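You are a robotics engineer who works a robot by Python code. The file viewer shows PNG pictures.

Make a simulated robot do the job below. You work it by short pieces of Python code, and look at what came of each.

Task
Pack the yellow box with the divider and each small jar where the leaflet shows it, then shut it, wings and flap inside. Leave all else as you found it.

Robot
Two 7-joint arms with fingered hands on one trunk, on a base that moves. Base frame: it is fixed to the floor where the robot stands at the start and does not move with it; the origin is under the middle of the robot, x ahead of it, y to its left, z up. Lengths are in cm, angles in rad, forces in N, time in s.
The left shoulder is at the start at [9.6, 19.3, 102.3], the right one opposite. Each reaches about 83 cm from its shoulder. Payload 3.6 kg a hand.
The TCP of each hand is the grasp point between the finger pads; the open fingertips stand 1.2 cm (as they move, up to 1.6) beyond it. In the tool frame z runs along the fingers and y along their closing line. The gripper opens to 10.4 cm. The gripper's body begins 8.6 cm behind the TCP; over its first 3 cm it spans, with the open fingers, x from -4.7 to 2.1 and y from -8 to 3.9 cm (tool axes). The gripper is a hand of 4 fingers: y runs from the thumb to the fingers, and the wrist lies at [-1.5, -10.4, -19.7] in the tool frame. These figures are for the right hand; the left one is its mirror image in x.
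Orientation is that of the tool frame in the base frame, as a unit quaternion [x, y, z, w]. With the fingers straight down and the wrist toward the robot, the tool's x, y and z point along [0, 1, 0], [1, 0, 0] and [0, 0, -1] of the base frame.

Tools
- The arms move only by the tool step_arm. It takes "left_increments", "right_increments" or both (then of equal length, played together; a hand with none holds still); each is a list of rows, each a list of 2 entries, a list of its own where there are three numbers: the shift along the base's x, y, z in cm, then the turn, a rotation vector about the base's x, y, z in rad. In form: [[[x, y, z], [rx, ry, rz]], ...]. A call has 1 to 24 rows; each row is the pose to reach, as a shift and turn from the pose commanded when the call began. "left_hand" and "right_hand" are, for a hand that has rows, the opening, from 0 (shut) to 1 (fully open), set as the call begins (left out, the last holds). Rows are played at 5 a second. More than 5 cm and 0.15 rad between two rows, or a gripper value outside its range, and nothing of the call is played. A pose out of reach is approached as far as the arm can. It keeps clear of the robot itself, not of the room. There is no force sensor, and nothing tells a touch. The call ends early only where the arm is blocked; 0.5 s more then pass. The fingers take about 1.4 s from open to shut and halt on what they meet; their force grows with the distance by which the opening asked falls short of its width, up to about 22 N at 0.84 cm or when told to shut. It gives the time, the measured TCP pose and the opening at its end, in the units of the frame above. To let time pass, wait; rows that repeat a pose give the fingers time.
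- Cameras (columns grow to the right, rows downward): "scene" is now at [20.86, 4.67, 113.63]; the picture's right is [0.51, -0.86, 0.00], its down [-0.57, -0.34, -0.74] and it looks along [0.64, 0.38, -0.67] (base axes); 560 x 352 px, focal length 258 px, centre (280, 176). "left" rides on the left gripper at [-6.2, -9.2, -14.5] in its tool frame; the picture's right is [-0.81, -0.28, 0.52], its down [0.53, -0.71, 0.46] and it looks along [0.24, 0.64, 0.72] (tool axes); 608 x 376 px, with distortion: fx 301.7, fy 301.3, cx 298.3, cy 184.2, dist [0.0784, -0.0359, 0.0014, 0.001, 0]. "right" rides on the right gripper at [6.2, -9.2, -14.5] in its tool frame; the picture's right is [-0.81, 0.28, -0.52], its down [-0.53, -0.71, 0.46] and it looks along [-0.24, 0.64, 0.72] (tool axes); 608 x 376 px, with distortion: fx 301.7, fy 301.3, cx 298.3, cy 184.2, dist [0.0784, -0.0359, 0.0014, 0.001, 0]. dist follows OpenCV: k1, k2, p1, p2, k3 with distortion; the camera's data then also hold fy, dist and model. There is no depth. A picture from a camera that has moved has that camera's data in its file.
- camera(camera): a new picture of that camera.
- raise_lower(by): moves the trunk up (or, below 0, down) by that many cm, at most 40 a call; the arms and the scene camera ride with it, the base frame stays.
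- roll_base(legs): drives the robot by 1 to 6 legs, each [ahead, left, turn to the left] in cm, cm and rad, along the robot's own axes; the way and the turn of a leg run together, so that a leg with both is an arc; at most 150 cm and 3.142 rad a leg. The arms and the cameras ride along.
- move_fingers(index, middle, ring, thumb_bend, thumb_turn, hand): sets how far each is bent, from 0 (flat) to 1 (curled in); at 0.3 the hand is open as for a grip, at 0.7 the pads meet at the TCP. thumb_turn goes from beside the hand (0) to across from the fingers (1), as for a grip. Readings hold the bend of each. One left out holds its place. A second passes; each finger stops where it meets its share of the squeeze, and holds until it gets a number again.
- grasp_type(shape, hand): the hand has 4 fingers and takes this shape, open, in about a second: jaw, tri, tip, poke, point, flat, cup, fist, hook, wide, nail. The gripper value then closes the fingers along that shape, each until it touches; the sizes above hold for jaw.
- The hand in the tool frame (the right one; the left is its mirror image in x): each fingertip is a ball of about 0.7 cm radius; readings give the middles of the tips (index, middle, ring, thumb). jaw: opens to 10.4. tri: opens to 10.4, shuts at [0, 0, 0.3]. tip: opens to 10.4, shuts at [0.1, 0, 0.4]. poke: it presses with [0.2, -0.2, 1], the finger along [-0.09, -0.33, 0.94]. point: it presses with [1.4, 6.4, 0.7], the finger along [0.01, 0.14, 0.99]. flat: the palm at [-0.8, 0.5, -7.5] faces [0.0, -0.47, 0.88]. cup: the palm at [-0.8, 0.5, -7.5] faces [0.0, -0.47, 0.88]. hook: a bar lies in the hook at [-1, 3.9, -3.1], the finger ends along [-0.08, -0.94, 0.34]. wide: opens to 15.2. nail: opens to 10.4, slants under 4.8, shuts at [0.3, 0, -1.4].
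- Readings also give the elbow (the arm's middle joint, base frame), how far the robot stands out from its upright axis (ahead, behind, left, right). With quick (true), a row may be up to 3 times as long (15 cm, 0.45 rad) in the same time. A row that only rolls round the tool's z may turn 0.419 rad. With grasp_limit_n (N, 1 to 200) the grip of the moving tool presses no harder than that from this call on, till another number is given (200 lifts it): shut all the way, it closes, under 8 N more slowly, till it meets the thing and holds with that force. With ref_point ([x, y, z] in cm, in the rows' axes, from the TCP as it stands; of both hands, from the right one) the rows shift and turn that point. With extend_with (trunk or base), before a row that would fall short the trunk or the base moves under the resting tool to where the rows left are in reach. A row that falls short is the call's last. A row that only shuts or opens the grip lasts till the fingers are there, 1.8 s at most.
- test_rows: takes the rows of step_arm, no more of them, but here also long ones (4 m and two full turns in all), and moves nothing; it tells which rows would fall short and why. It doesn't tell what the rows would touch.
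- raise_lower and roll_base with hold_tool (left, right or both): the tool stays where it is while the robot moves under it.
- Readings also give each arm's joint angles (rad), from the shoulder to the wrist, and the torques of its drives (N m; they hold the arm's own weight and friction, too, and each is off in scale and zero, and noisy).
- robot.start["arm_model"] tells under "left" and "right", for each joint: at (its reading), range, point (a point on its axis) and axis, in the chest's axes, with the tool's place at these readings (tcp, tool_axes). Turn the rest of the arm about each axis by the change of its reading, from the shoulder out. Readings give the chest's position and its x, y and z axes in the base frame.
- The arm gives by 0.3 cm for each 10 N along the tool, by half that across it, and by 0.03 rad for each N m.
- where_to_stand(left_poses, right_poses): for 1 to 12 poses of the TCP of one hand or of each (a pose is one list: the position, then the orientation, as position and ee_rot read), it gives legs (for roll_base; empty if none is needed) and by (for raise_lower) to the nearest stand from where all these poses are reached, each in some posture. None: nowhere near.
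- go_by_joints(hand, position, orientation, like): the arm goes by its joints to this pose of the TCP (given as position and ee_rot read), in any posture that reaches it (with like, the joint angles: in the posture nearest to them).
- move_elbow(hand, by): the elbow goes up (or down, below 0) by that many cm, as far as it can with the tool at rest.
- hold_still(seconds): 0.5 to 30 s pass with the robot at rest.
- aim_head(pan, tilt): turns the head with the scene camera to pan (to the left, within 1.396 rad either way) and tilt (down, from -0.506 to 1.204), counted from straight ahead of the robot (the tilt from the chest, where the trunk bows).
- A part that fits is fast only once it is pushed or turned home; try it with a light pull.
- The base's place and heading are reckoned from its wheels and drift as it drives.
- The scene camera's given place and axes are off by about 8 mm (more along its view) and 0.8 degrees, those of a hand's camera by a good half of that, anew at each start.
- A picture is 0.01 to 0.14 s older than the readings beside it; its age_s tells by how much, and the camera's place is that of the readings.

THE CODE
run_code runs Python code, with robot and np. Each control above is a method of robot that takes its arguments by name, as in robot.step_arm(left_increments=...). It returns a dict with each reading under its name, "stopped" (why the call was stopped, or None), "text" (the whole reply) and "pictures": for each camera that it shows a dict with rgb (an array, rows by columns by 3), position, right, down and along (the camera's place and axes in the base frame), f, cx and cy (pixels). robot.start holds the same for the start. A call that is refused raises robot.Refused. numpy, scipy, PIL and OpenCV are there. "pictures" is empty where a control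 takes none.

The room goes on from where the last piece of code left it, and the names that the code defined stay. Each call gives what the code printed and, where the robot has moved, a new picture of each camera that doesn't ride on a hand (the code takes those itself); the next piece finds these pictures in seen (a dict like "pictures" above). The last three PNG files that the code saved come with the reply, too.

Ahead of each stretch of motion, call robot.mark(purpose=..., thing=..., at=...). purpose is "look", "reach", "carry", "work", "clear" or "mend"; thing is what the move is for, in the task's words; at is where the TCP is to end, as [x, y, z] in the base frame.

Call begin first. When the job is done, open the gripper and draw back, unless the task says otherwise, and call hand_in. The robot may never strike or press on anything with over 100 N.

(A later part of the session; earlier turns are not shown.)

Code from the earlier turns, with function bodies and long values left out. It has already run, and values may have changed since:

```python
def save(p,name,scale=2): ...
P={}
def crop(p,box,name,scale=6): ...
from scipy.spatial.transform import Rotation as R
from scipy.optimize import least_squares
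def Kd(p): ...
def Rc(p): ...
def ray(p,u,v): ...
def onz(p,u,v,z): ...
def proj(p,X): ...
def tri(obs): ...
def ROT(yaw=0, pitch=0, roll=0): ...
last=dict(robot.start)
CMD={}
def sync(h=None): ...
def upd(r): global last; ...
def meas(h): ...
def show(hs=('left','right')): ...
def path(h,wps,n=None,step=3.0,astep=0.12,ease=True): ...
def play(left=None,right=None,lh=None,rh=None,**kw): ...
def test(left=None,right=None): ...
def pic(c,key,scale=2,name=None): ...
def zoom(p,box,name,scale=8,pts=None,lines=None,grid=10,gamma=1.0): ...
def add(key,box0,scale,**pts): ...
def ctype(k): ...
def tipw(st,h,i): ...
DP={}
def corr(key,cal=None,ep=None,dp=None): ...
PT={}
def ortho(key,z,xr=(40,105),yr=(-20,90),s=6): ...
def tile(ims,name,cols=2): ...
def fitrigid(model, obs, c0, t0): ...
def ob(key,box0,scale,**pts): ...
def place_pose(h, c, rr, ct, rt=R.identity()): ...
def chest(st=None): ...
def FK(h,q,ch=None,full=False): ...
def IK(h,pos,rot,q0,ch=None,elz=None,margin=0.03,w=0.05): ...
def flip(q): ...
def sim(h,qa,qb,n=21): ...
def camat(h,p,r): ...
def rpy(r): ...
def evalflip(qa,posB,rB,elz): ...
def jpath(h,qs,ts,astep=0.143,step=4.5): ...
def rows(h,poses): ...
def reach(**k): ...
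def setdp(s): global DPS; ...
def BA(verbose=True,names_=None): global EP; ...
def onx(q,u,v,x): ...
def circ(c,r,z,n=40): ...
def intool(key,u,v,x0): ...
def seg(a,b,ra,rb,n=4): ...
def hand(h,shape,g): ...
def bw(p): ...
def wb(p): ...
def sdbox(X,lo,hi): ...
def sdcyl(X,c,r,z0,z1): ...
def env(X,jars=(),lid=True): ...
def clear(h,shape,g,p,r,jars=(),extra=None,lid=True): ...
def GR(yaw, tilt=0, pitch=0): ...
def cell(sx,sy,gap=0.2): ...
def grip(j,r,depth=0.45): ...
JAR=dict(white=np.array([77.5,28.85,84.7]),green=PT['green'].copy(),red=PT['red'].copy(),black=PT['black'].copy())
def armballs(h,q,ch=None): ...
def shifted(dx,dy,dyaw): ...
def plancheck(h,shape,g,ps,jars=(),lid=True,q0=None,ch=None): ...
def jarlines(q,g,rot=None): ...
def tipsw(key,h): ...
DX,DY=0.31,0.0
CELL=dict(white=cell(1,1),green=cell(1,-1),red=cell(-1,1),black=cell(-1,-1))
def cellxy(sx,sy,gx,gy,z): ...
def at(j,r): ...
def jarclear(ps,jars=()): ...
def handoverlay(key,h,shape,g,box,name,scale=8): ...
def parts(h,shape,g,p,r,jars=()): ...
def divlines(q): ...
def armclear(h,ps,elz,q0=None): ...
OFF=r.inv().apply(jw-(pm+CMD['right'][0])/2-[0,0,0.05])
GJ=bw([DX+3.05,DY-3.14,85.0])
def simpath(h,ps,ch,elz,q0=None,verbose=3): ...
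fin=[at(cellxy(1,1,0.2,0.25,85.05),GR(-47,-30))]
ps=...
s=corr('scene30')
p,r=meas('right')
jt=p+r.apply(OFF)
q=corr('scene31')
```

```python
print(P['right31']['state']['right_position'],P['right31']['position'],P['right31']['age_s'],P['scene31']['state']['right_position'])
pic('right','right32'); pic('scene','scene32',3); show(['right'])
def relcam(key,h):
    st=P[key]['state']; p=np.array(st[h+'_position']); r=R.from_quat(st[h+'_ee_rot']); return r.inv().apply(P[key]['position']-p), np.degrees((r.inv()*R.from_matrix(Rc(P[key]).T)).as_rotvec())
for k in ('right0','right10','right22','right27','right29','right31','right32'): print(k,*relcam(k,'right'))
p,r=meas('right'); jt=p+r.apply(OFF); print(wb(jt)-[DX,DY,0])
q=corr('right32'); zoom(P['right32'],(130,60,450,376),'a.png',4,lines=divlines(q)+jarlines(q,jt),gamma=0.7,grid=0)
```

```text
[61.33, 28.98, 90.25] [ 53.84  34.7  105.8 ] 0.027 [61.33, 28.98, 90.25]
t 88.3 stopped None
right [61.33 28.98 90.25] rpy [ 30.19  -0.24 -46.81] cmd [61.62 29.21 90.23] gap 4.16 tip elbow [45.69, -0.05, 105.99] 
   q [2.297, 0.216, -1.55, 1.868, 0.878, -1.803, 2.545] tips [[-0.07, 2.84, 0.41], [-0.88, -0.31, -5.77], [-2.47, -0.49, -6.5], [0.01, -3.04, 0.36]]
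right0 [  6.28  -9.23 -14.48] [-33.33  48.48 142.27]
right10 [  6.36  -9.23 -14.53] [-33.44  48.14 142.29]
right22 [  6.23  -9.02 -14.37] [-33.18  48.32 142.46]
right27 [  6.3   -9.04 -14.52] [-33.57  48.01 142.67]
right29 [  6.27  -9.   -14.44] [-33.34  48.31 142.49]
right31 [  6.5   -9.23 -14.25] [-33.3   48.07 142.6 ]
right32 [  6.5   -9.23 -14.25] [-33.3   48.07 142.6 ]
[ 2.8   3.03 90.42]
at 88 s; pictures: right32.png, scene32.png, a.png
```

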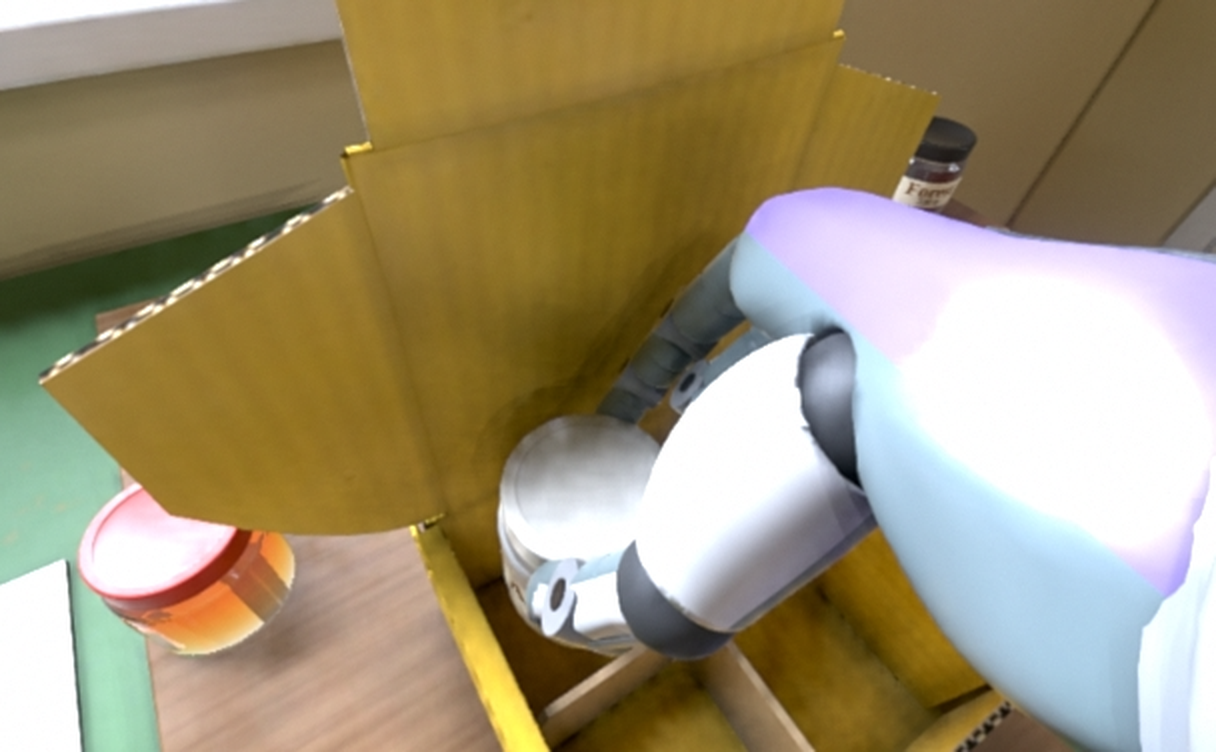

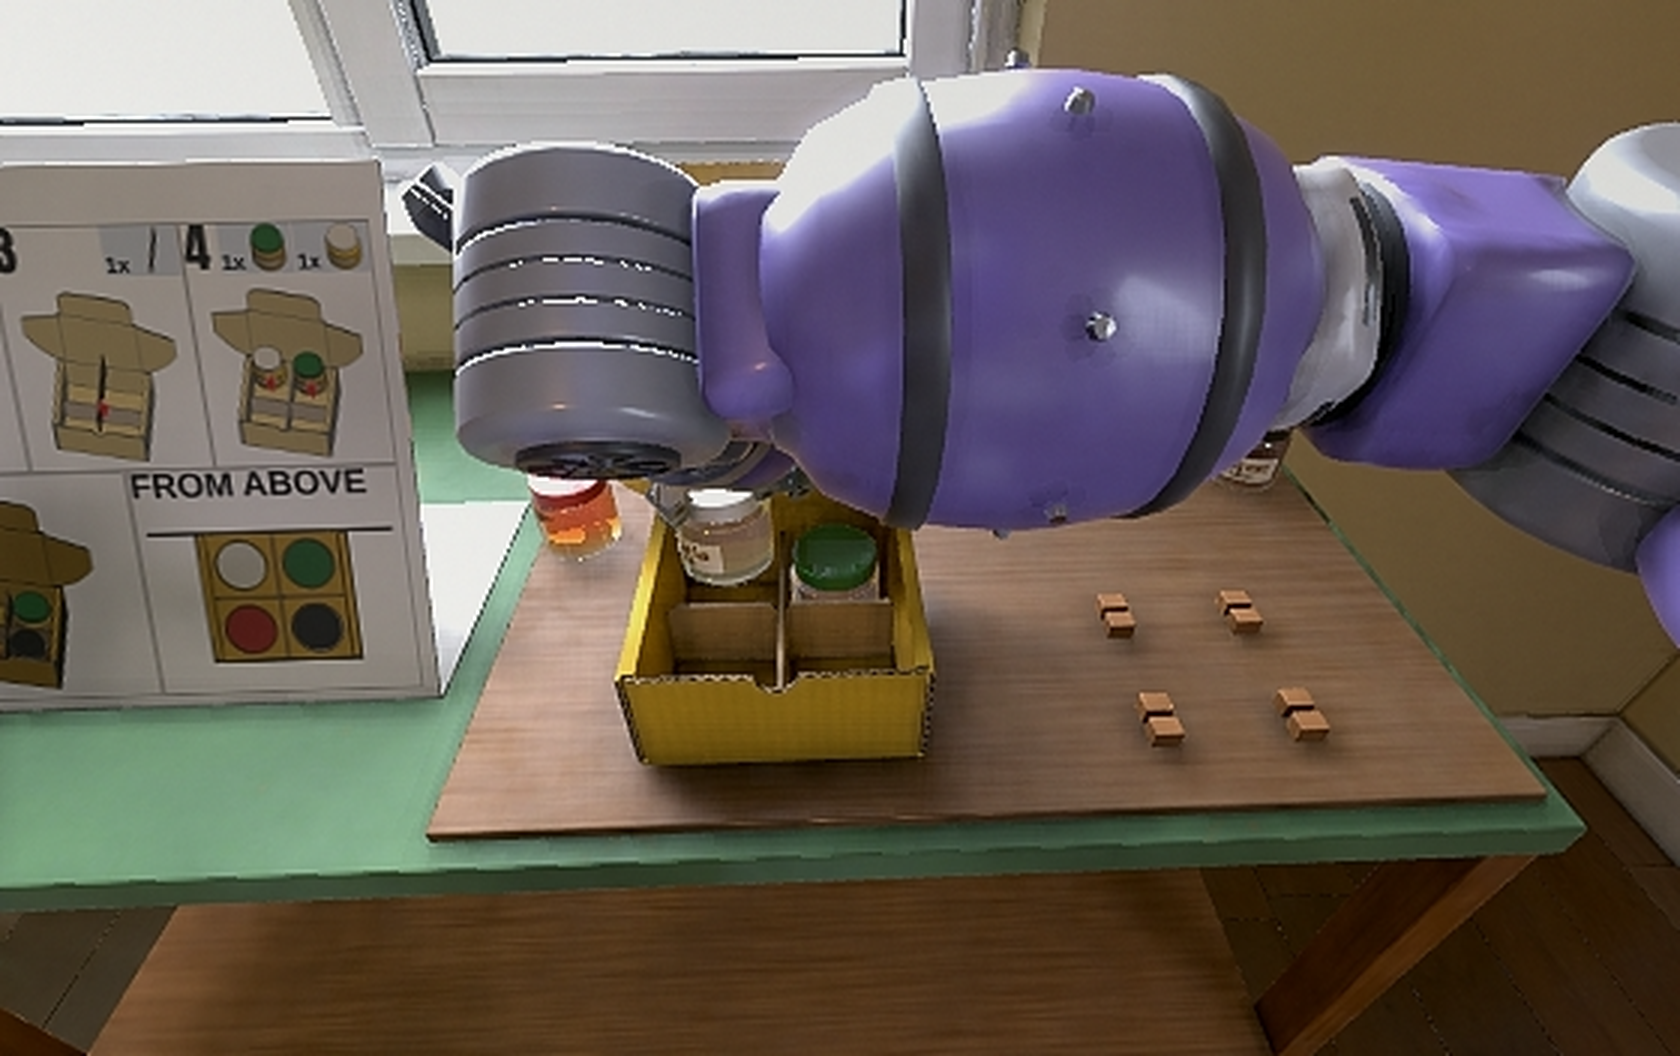

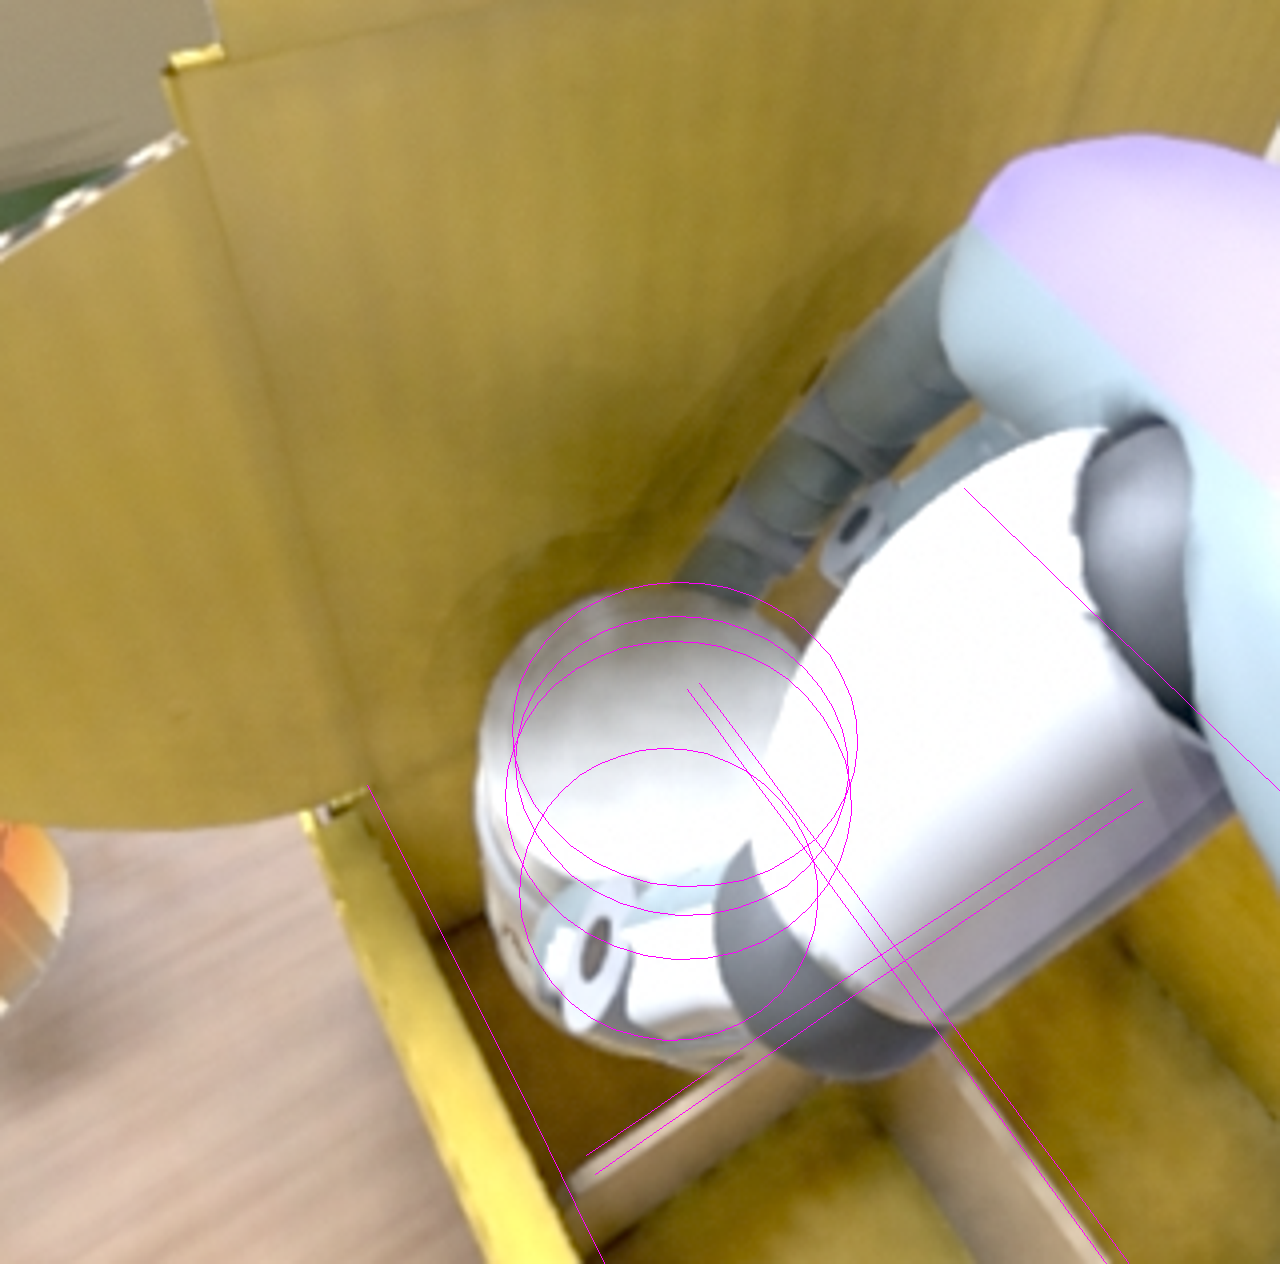

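```python
def refine(key,box0,scale,**pts):
    ns=list(pts); U=np.array([(box0[0]+pts[n][0]/scale,box0[1]+pts[n][1]/scale) for n in ns]); X=np.array([PT[n] for n in ns])
    f=lambda d: np.r_[((proj(corr(key,dp=d),X)-U)/1.0).ravel(),d/[.15,.15,.15,.2,.2,.2]]
    s=least_squares(f,np.zeros(6),loss='soft_l1',f_scale=1.5); DP[key]=s.x; print('refine',s.x,dict(zip(ns,s.fun[:-6].reshape(-1,2).round(1).tolist())))
refine('right32',(0,0),2,wingL=(41,380),lidTL=(344,155),lidTR=(843,35),wingR=(938,95),wLbo=(411,528),hingeL=(444,516),wingLk=(168,514),d1L=(546,713))
PROF=[(2.3,0),(2.42,-0.15),(2.42,-1.0),(2.68,-1.9),(2.68,-3.5),(2.68,-5.3),(2.4,-5.75)]
from scipy.spatial import ConvexHull
def jarsil(q,g,rot):
    X=np.vstack([circ([0,0],a,z,48) for a,z in PROF]); U=proj(q,rot.apply(X)+g); h=ConvexHull(U); return U[h.vertices],h.equations
def fitjar(obs,g0,sg=(.4,.4,.15),st=2.5):
    # obs: list of (key, points on the outline)
    def f(x):
        e=[]
        for k,U in obs:
            _,E=jarsil(corr(k),g0+x[:3],R.from_rotvec(np.radians([x[3],x[4],0]))); e.append((np.array(U)@E[:,:2].T+E[:,2]).max(1)/0.7)
        return np.concatenate(e+[x[:3]/sg,x[3:]/st])
    s=least_squares(f,np.zeros(5),diff_step=None,x_scale=[.1,.1,.1,1,1]); g=g0+s.x[:3]; rot=R.from_rotvec(np.radians([s.x[3],s.x[4],0]))
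    print('top',g,'box',wb(g)-[DX,DY,0],'bottom',wb(g+rot.apply([0,0,-5.8]))-[DX,DY,0],'tilt',s.x[3:],'res',(s.fun[:-5]*.7).round(1)); return g,rot
def px(box0,scale,L): return [(box0[0]+X/scale,box0[1]+Y/scale) for X,Y in L]
refine('scene32',(200,140),10,wLfo=(52,866),wLfi=(108,856),notchL=(514,860),notchR=(662,852),cross=(606,612),wRfi=(1058,826))
g,rot=fitjar([('right32',px((130,60),4,[(780,628),(650,589),(560,610),(500,668),(476,760),(476,840),(497,945),(545,1010),(620,1052),(700,1073)])),('scene32',px((200,140),10,[(575,300),(582,430),(560,492),(500,533),(420,553),(345,545),(295,508),(265,420)]))],jt+[0.2,0.15,0])
q=corr('right32'); a=zoom(P['right32'],(190,170,400,376),'a.png',5,lines=divlines(q)+[jarsil(q,g,rot)[0]],gamma=0.7,grid=0)
```

```text
refine [ 0.17 -0.1   0.13  0.42  0.05 -0.13] {'wingL': [0.7, 3.7], 'lidTL': [-0.6, -0.7], 'lidTR': [2.6, -0.6], 'wingR': [-2.0, 0.5], 'wLbo': [0.1, 0.6], 'hingeL': [0.7, -0.9], 'wingLk': [-0.4, -0.4], 'd1L': [-0.4, -0.9]}
refine [ 0.   -0.03  0.04  0.04  0.   -0.  ] {'wLfo': [0.3, -0.2], 'wLfi': [0.4, -0.1], 'notchL': [-0.3, 0.1], 'notchR': [0.1, 0.2], 'cross': [-0.3, 0.3], 'wRfi': [-0.3, -0.4]}
top [61.8  29.31 90.7 ] box [ 3.13  3.19 90.7 ] bottom [ 2.55  3.07 84.93] tilt [-1.32  5.67] res [ 1.  -0.3  0.6 -0.1  0.5  1.   2.2 -1.4 -2.1  3.   0.8  0.3  0.6  0.2  0.3  0.4 -0.1 -0.2]
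at 88 s; pictures: a.png
```

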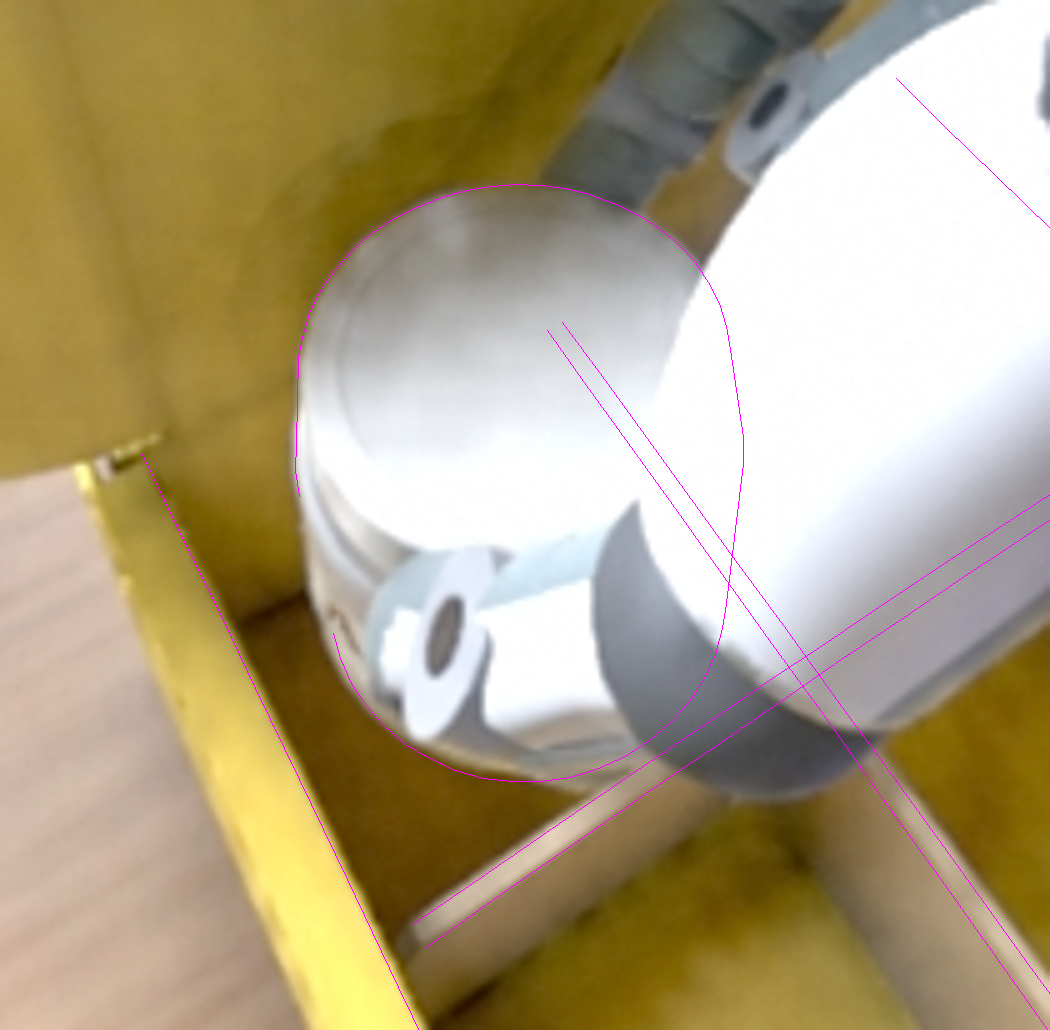

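```python
g,rot=fitjar([('right32',px((130,60),4,[(780,628),(650,589),(560,610),(500,668),(476,760),(476,840),(487,920),(510,975)])),('scene32',px((200,140),10,[(575,300),(582,430),(560,492),(500,533),(420,553),(345,545),(295,508),(265,420)]))],jt+[0.2,0.15,0],st=1.5)
q=corr('right32'); a=zoom(P['right32'],(190,170,400,376),'a.png',4,lines=divlines(q)+[jarsil(q,g,rot)[0]],gamma=0.7,grid=0)
q=corr('scene32'); b=zoom(P['scene32'],(205,150,290,230),'a.png',10,lines=divlines(q)+[jarsil(q,g,rot)[0]],gamma=0.7,grid=0); tile([a,b],'a.png')
```

```text
top [61.86 29.16 90.45] box [ 3.18  3.04 90.45] bottom [ 3.11  3.16 84.65] tilt [1.14 0.76] res [ 1.6 -0.6 -0.1  0.3  0.6  0.6  0.3 -0.1  0.4  0.5  0.8  0.2  0.4  0.8  0.5  0.2]
at 88 s; pictures: a.png
```

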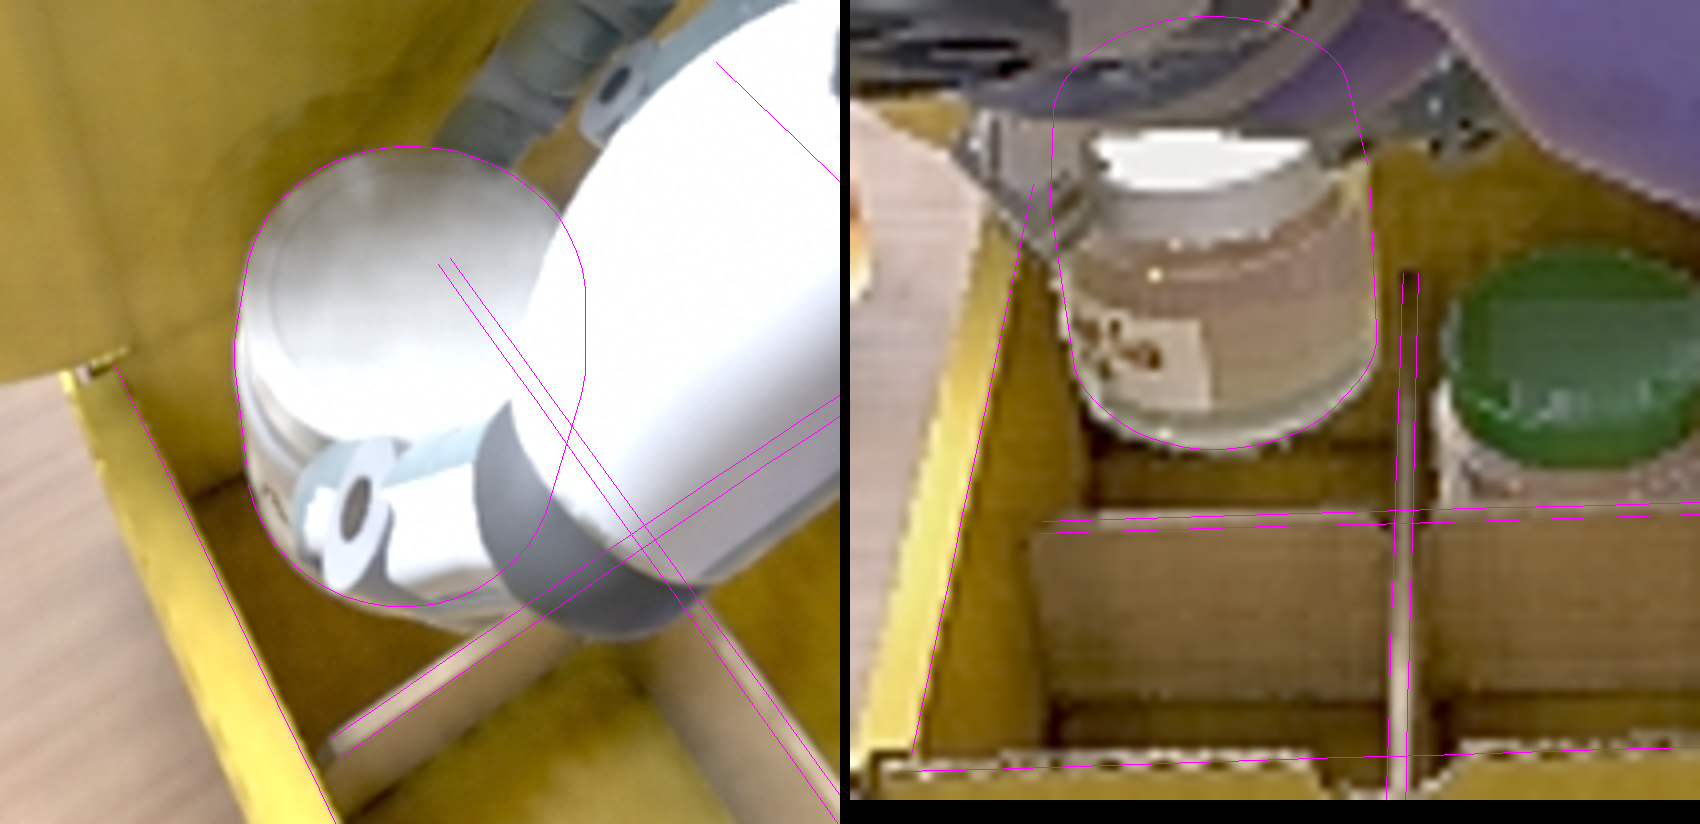

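```python
p0,r0=CMD['right']
ps=path('right',[(p0+[0.03,0.05,-1.5],r0),(p0+[-0.03,-0.02,-4.9],r0)],n=7)+[(p0+[-0.03,-0.02,-5.2],r0),(p0+[-0.03,-0.02,-5.42],r0)]
tq=last['right_joint torques']; play(right=ps); show(['right']); print(tq,last['right_joint torques'])
pic('right','right33'); pic('scene','scene33',3)
a=zoom(P['right32'],(220,150,400,350),'a.png',4); b=zoom(P['right33'],(220,150,400,350),'a.png',4); tile([a,b],'a.png')
```

```text
t 90.5 stopped None
right [61.48 29.22 84.95] rpy [ 30.13  -0.1  -46.78] cmd [61.59 29.19 84.81] gap 4.16 tip elbow [45.8, 0.47, 103.26] 
   q [2.236, 0.209, -1.642, 1.873, 0.803, -1.751, 2.611] tips [[-0.07, 2.84, 0.41], [-0.88, -0.31, -5.77], [-2.47, -0.49, -6.5], [0.01, -3.04, 0.36]]
[14.66, 0.45, 7.72, -1.02, -1.08, -0.14, 0.12] [14.52, 0.76, 7.66, -0.8, -1.05, -0.19, 0.05]
at 90 s; pictures: scene, right33.png, scene33.png, a.png
```

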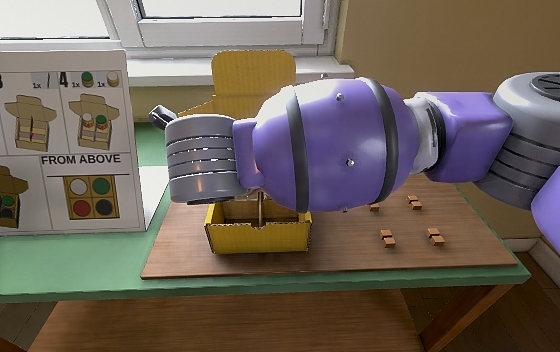

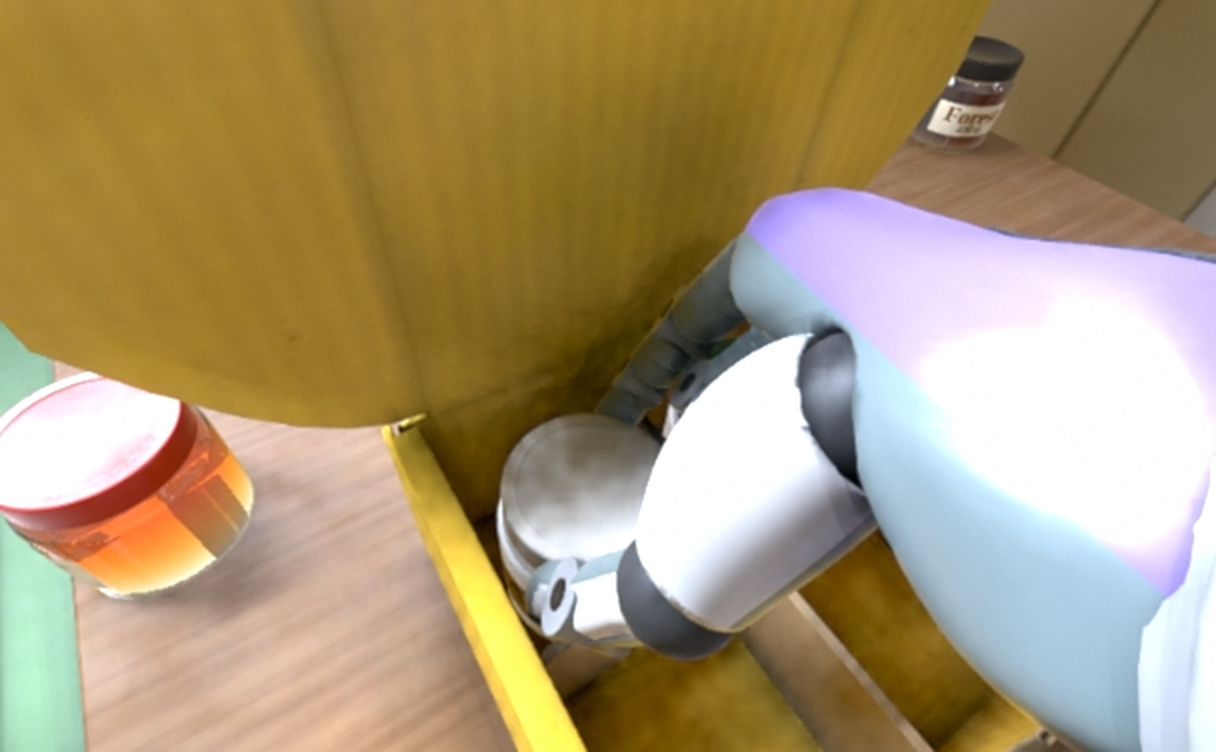

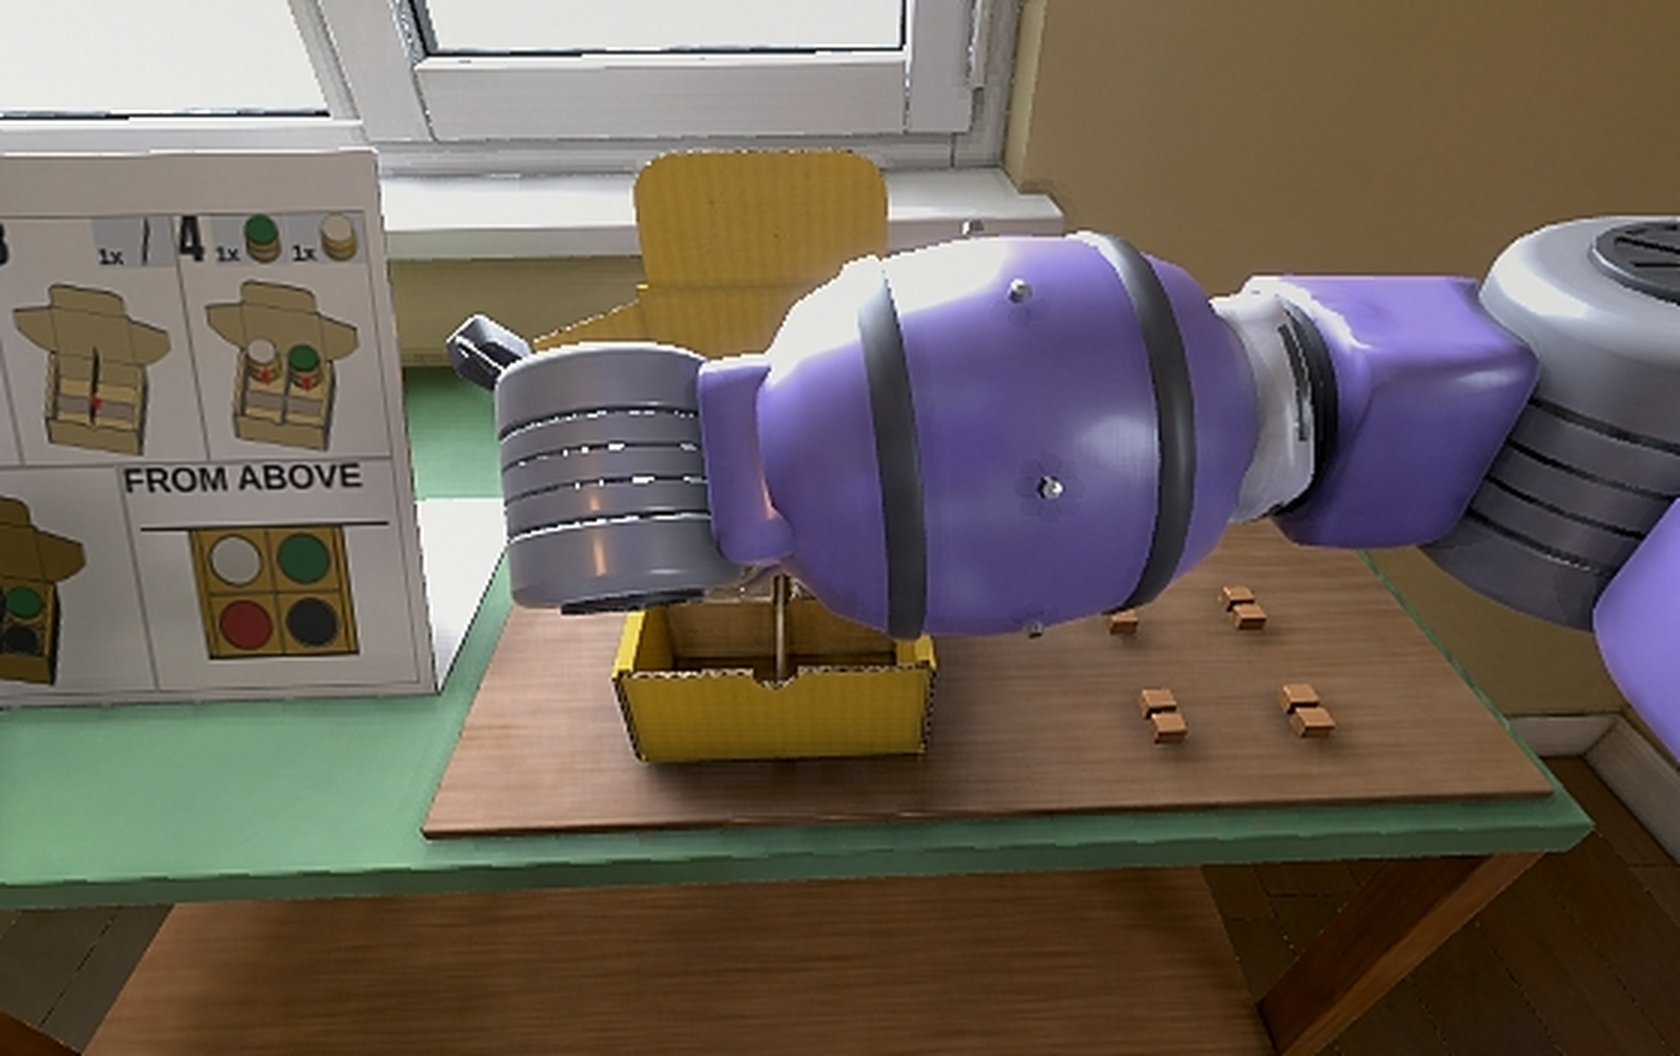

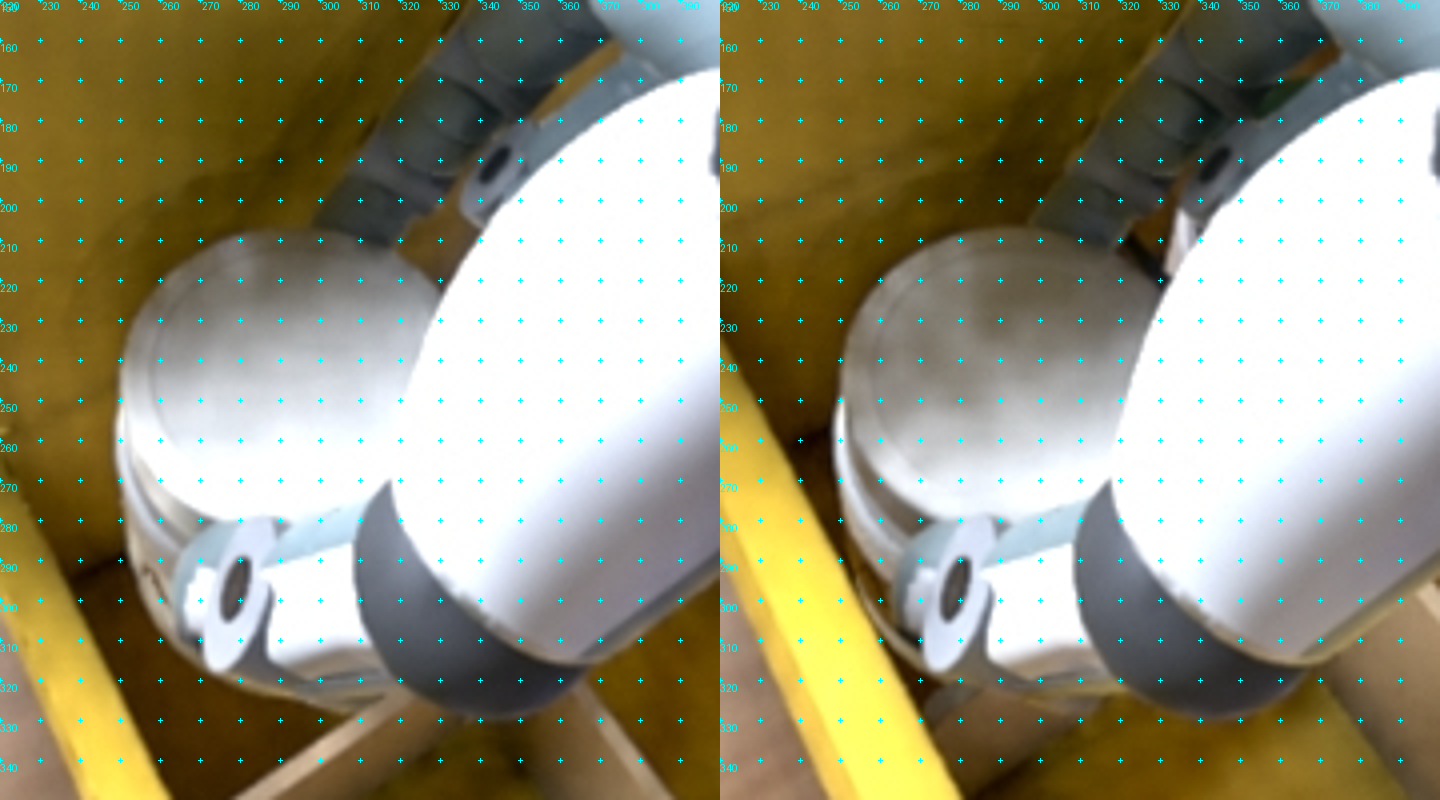

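```python
q=corr('right27'); print('red from right27',onz(q,264/2,345/2,84.68),'right28',onz(corr('right28'),238/2,301/2,84.68),PT['red'])
JAR['red']=np.array([70.25,41.25,84.68])
res=[]
for yaw in range(-30,21,5):
    for tilt in range(-12,13,3):
        r=GR(yaw,tilt); p=grip(JAR['red'],r,0.55)
        c=min(clear('left','tip',6.6,p+[0,0,dz],r) for dz in (0,1.5,3)); res.append((c,yaw,tilt))
res.sort(reverse=True); print(res[:8])
WJ=bw([DX+3.12,DY+3.08,85.0])
for tilt in (-9,-6,-3,0):
    print(tilt,[(y,parts('left','tip',5.2,grip(cellxy(-1,1,0.2,0.25,85.05),GR(y,tilt),0.55),GR(y,tilt),[GJ,WJ])) for y in (-46,-42,-38)])
```

```text
red from right27 [70.21 41.23 84.68] right28 [70.35 41.07 84.68] [70.25 41.21 84.68]
[((0.63, 'lid', 48), -20, -6), ((0.59, 'leaf', 58), -10, -3), ((0.53, 'lid', 59), -5, -3), ((0.45, 'leaf', 59), -30, -9), ((0.45, 'leaf', 58), 0, 0), ((0.39, 'lid', 48), -15, -6), ((0.36, 'leaf', 58), -15, -3), ((0.31, 'lid', 59), 5, 0)]
-9 [(-46, {'wallL': 0.17, 'front': 0.31, 'div': 0.13}), (-42, {'wallL': 0.37, 'front': 0.14, 'div': 0.19}), (-38, {'wallL': 0.59, 'front': -0.02, 'div': 0.11})]
-6 [(-46, {'wallL': 0.11, 'front': 0.38, 'div': 0.13}), (-42, {'wallL': 0.3, 'front': 0.21, 'div': 0.19}), (-38, {'wallL': 0.52, 'front': 0.04, 'div': 0.11})]
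-3 [(-46, {'wallL': 0.04, 'front': 0.46, 'div': 0.13}), (-42, {'wallL': 0.24, 'front': 0.27, 'div': 0.2}), (-38, {'wallL': 0.44, 'front': 0.11, 'div': 0.12})]
0 [(-46, {'wallL': -0.02, 'front': 0.53, 'div': 0.14}), (-42, {'wallL': 0.17, 'front': 0.34, 'div': 0.2}), (-38, {'wallL': 0.37, 'front': 0.17, 'div': 0.12})]
at 90 s; pictures: none, as the robot has not moved
```

```python
robot.mark(purpose='clear',thing='small jar with the white lid',at=[60.6,28.9,89.3])
p0,r0=CMD['right']
play(right=[(p0+[0,0,-0.12],r0)]*2+[(p0+[-0.03,0,0.3],r0),(p0+[-0.1,0,1.2],r0),(p0+[-0.4,0,2.6],r0),(p0+[-1.0,-0.5,4.5],r0)],rh=0.505); show(['right'])
pic('right','right34')
robot.mark(purpose='reach',thing='small jars with the red and the black lid',at=[70.2,41.2,84.5])
upd(robot.grasp_type(shape='tip',hand='left'))
rl=GR(-10,-3); pl=grip(JAR['red'],rl,0.55)
JAR['black']=np.array([77.15,-9.24,84.68]); rb=GR(20,0); pb=grip(JAR['black'],rb,0.55)
psl=path('left',[([48,52,92],GR(-8,-2)),([53.5,42.6,89],rl),([58,41.6,87.6],rl)],step=2.2)
psr=path('right',[([58,20,92],GR(-28,-22)),([59,7,92],GR(-2,-8)),([70,-5,90],GR(16,0)),(pb+[0,0,2.8],rb)],step=3.4)
print(len(psl),len(psr)); plancheck('left','tip',7,psl); plancheck('right','tip',7,psr,[GJ,WJ,JAR['black']])
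n=max(len(psl),len(psr)); psl=path('left',[([48,52,92],GR(-8,-2)),([53.5,42.6,89],rl),([58,41.6,87.6],rl)],n=n)
def between(psl,psr,sl='tip',sr='tip',gl=7,gr=7):
    A=hand('left',sl,gl);B=hand('right',sr,gr);m=[]
    for (p,r),(p2,r2) in zip(psl,psr):
        X=p+r.apply(A[:,:3]);Y=p2+r2.apply(B[:,:3]); m.append((np.linalg.norm(X[:,None]-Y[None],axis=2)-A[:,3:4]-B[None,:,3]).min())
    print('hand to hand',round(min(m),2),'row',int(np.argmin(m))); return min(m)
between(psl,psr); test(left=psl,right=psr)
plancheck('left','tip',6.6,[(np.array([x,41.6-(x-58)*0.035,87.2]),rl) for x in np.arange(58,70.3,0.5)],[JAR['red']])
```

```text
t 92.1 stopped None
right [60.54 28.66 89.34] rpy [ 30.26  -0.15 -46.75] cmd [60.59 28.69 89.31] gap 5.37 tip elbow [45.71, -0.29, 105.88] 
   q [2.304, 0.229, -1.562, 1.916, 0.887, -1.815, 2.583] tips [[0.01, 3.34, 0.43], [-0.93, -0.4, -4.9], [-2.54, -0.65, -5.62], [-0.04, -3.51, 0.32]]
18 18
min clearance (1.89, 'lid', 6) row 17 of 18
min clearance (1.31, 'lid', 0) row 0 of 18
hand to hand 26.78 row 0
every row is in reach
left fingertips at the last pose, as now bent (base frame): [[63.7, 40.6, 87.3], [57.8, 42.3, 92.0], [57.6, 43.9, 92.8], [52.2, 42.6, 87.4]]
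right fingertips at the last pose, as now bent (base frame): [[80.2, -8.2, 86.9], [77.0, -10.3, 92.0], [77.3, -11.9, 92.9], [73.8, -10.5, 87.0]]
min clearance (-0.47, 'lid', 11) row 10 of 25
at 93 s; pictures: scene, right34.png
```

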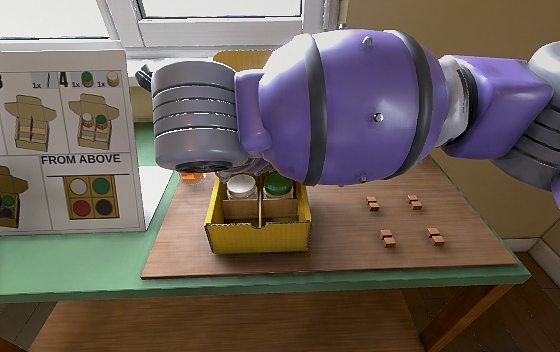

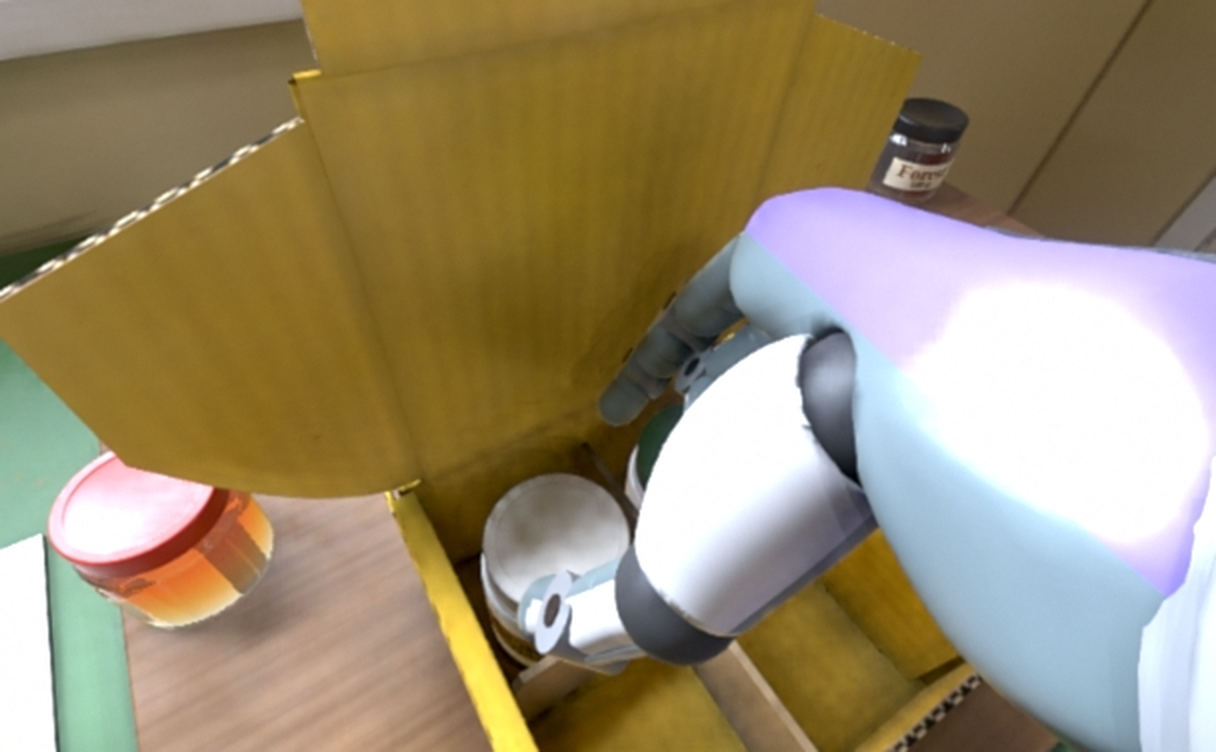

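```python
COR=[]
for x in np.arange(56,70.3,1.0):
    c,y=max((clear('left','tip',6.6,np.array([x,y,86.8]),rl,[JAR['red']])[0],round(y,1)) for y in np.arange(41,44,0.1)); COR.append((x,y,c))
print([(float(a),float(b),c) for a,b,c in COR])
psl=path('left',[([48,52,92],GR(-8,-2)),([53.5,44,88.5],rl),([58,42.9,86.9],rl)],n=18)
if reach(left=psl,right=psr):
    play(left=psl,right=psr,lh=0.63,rh=0.68); show()
    pic('left','left35'); pic('right','right35'); pic('scene','scene35',3)
```

```text
[(56.0, 41.8, 3.94), (57.0, 42.0, 3.11), (58.0, 42.1, 2.33), (59.0, 42.2, 1.7), (60.0, 42.3, 1.21), (61.0, 42.4, 0.94), (62.0, 42.5, 0.62), (63.0, 42.4, 0.45), (64.0, 42.2, 0.65), (65.0, 42.0, 0.6), (66.0, 41.9, 0.62), (67.0, 41.7, 0.65), (68.0, 41.5, 0.73), (69.0, 41.3, 0.79), (70.0, 41.1, 0.93)]
every row is in reach
left fingertips at the last pose, as now bent (base frame): [[63.7, 41.9, 86.6], [57.8, 43.6, 91.3], [57.6, 45.2, 92.1], [52.2, 43.9, 86.7]]
right fingertips at the last pose, as now bent (base frame): [[80.2, -8.2, 86.9], [77.0, -10.3, 92.0], [77.3, -11.9, 92.9], [73.8, -10.5, 87.0]]
t 97.1 stopped None
left [57.98 42.9  86.93] rpy [  3.02  -0.14 -10.14] cmd [58.  42.9 86.9] gap 6.75 tip elbow [30.34, 68.01, 112.33] 
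   q [-0.291, 2.121, 0.951, 2.166, 1.208, -1.007, 1.063] tips [[-0.04, 4.08, 0.42], [0.82, -0.29, -4.65], [2.54, -0.69, -5.47], [-0.05, -4.06, 0.3]]
right [76.98 -9.32 87.33] rpy [ 0.23 -0.12 20.11] cmd [77.15 -9.24 87.28] gap 7.03 tip elbow [38.77, -15.44, 103.37] 
   q [2.241, 0.775, -1.461, 0.93, 1.649, -1.058, -0.229] tips [[0.0, 4.28, 0.34], [-0.91, -0.35, -4.71], [-2.49, -0.59, -5.67], [0.07, -4.32, 0.34]]
at 97 s; pictures: scene, left35.png, right35.png, scene35.png
```

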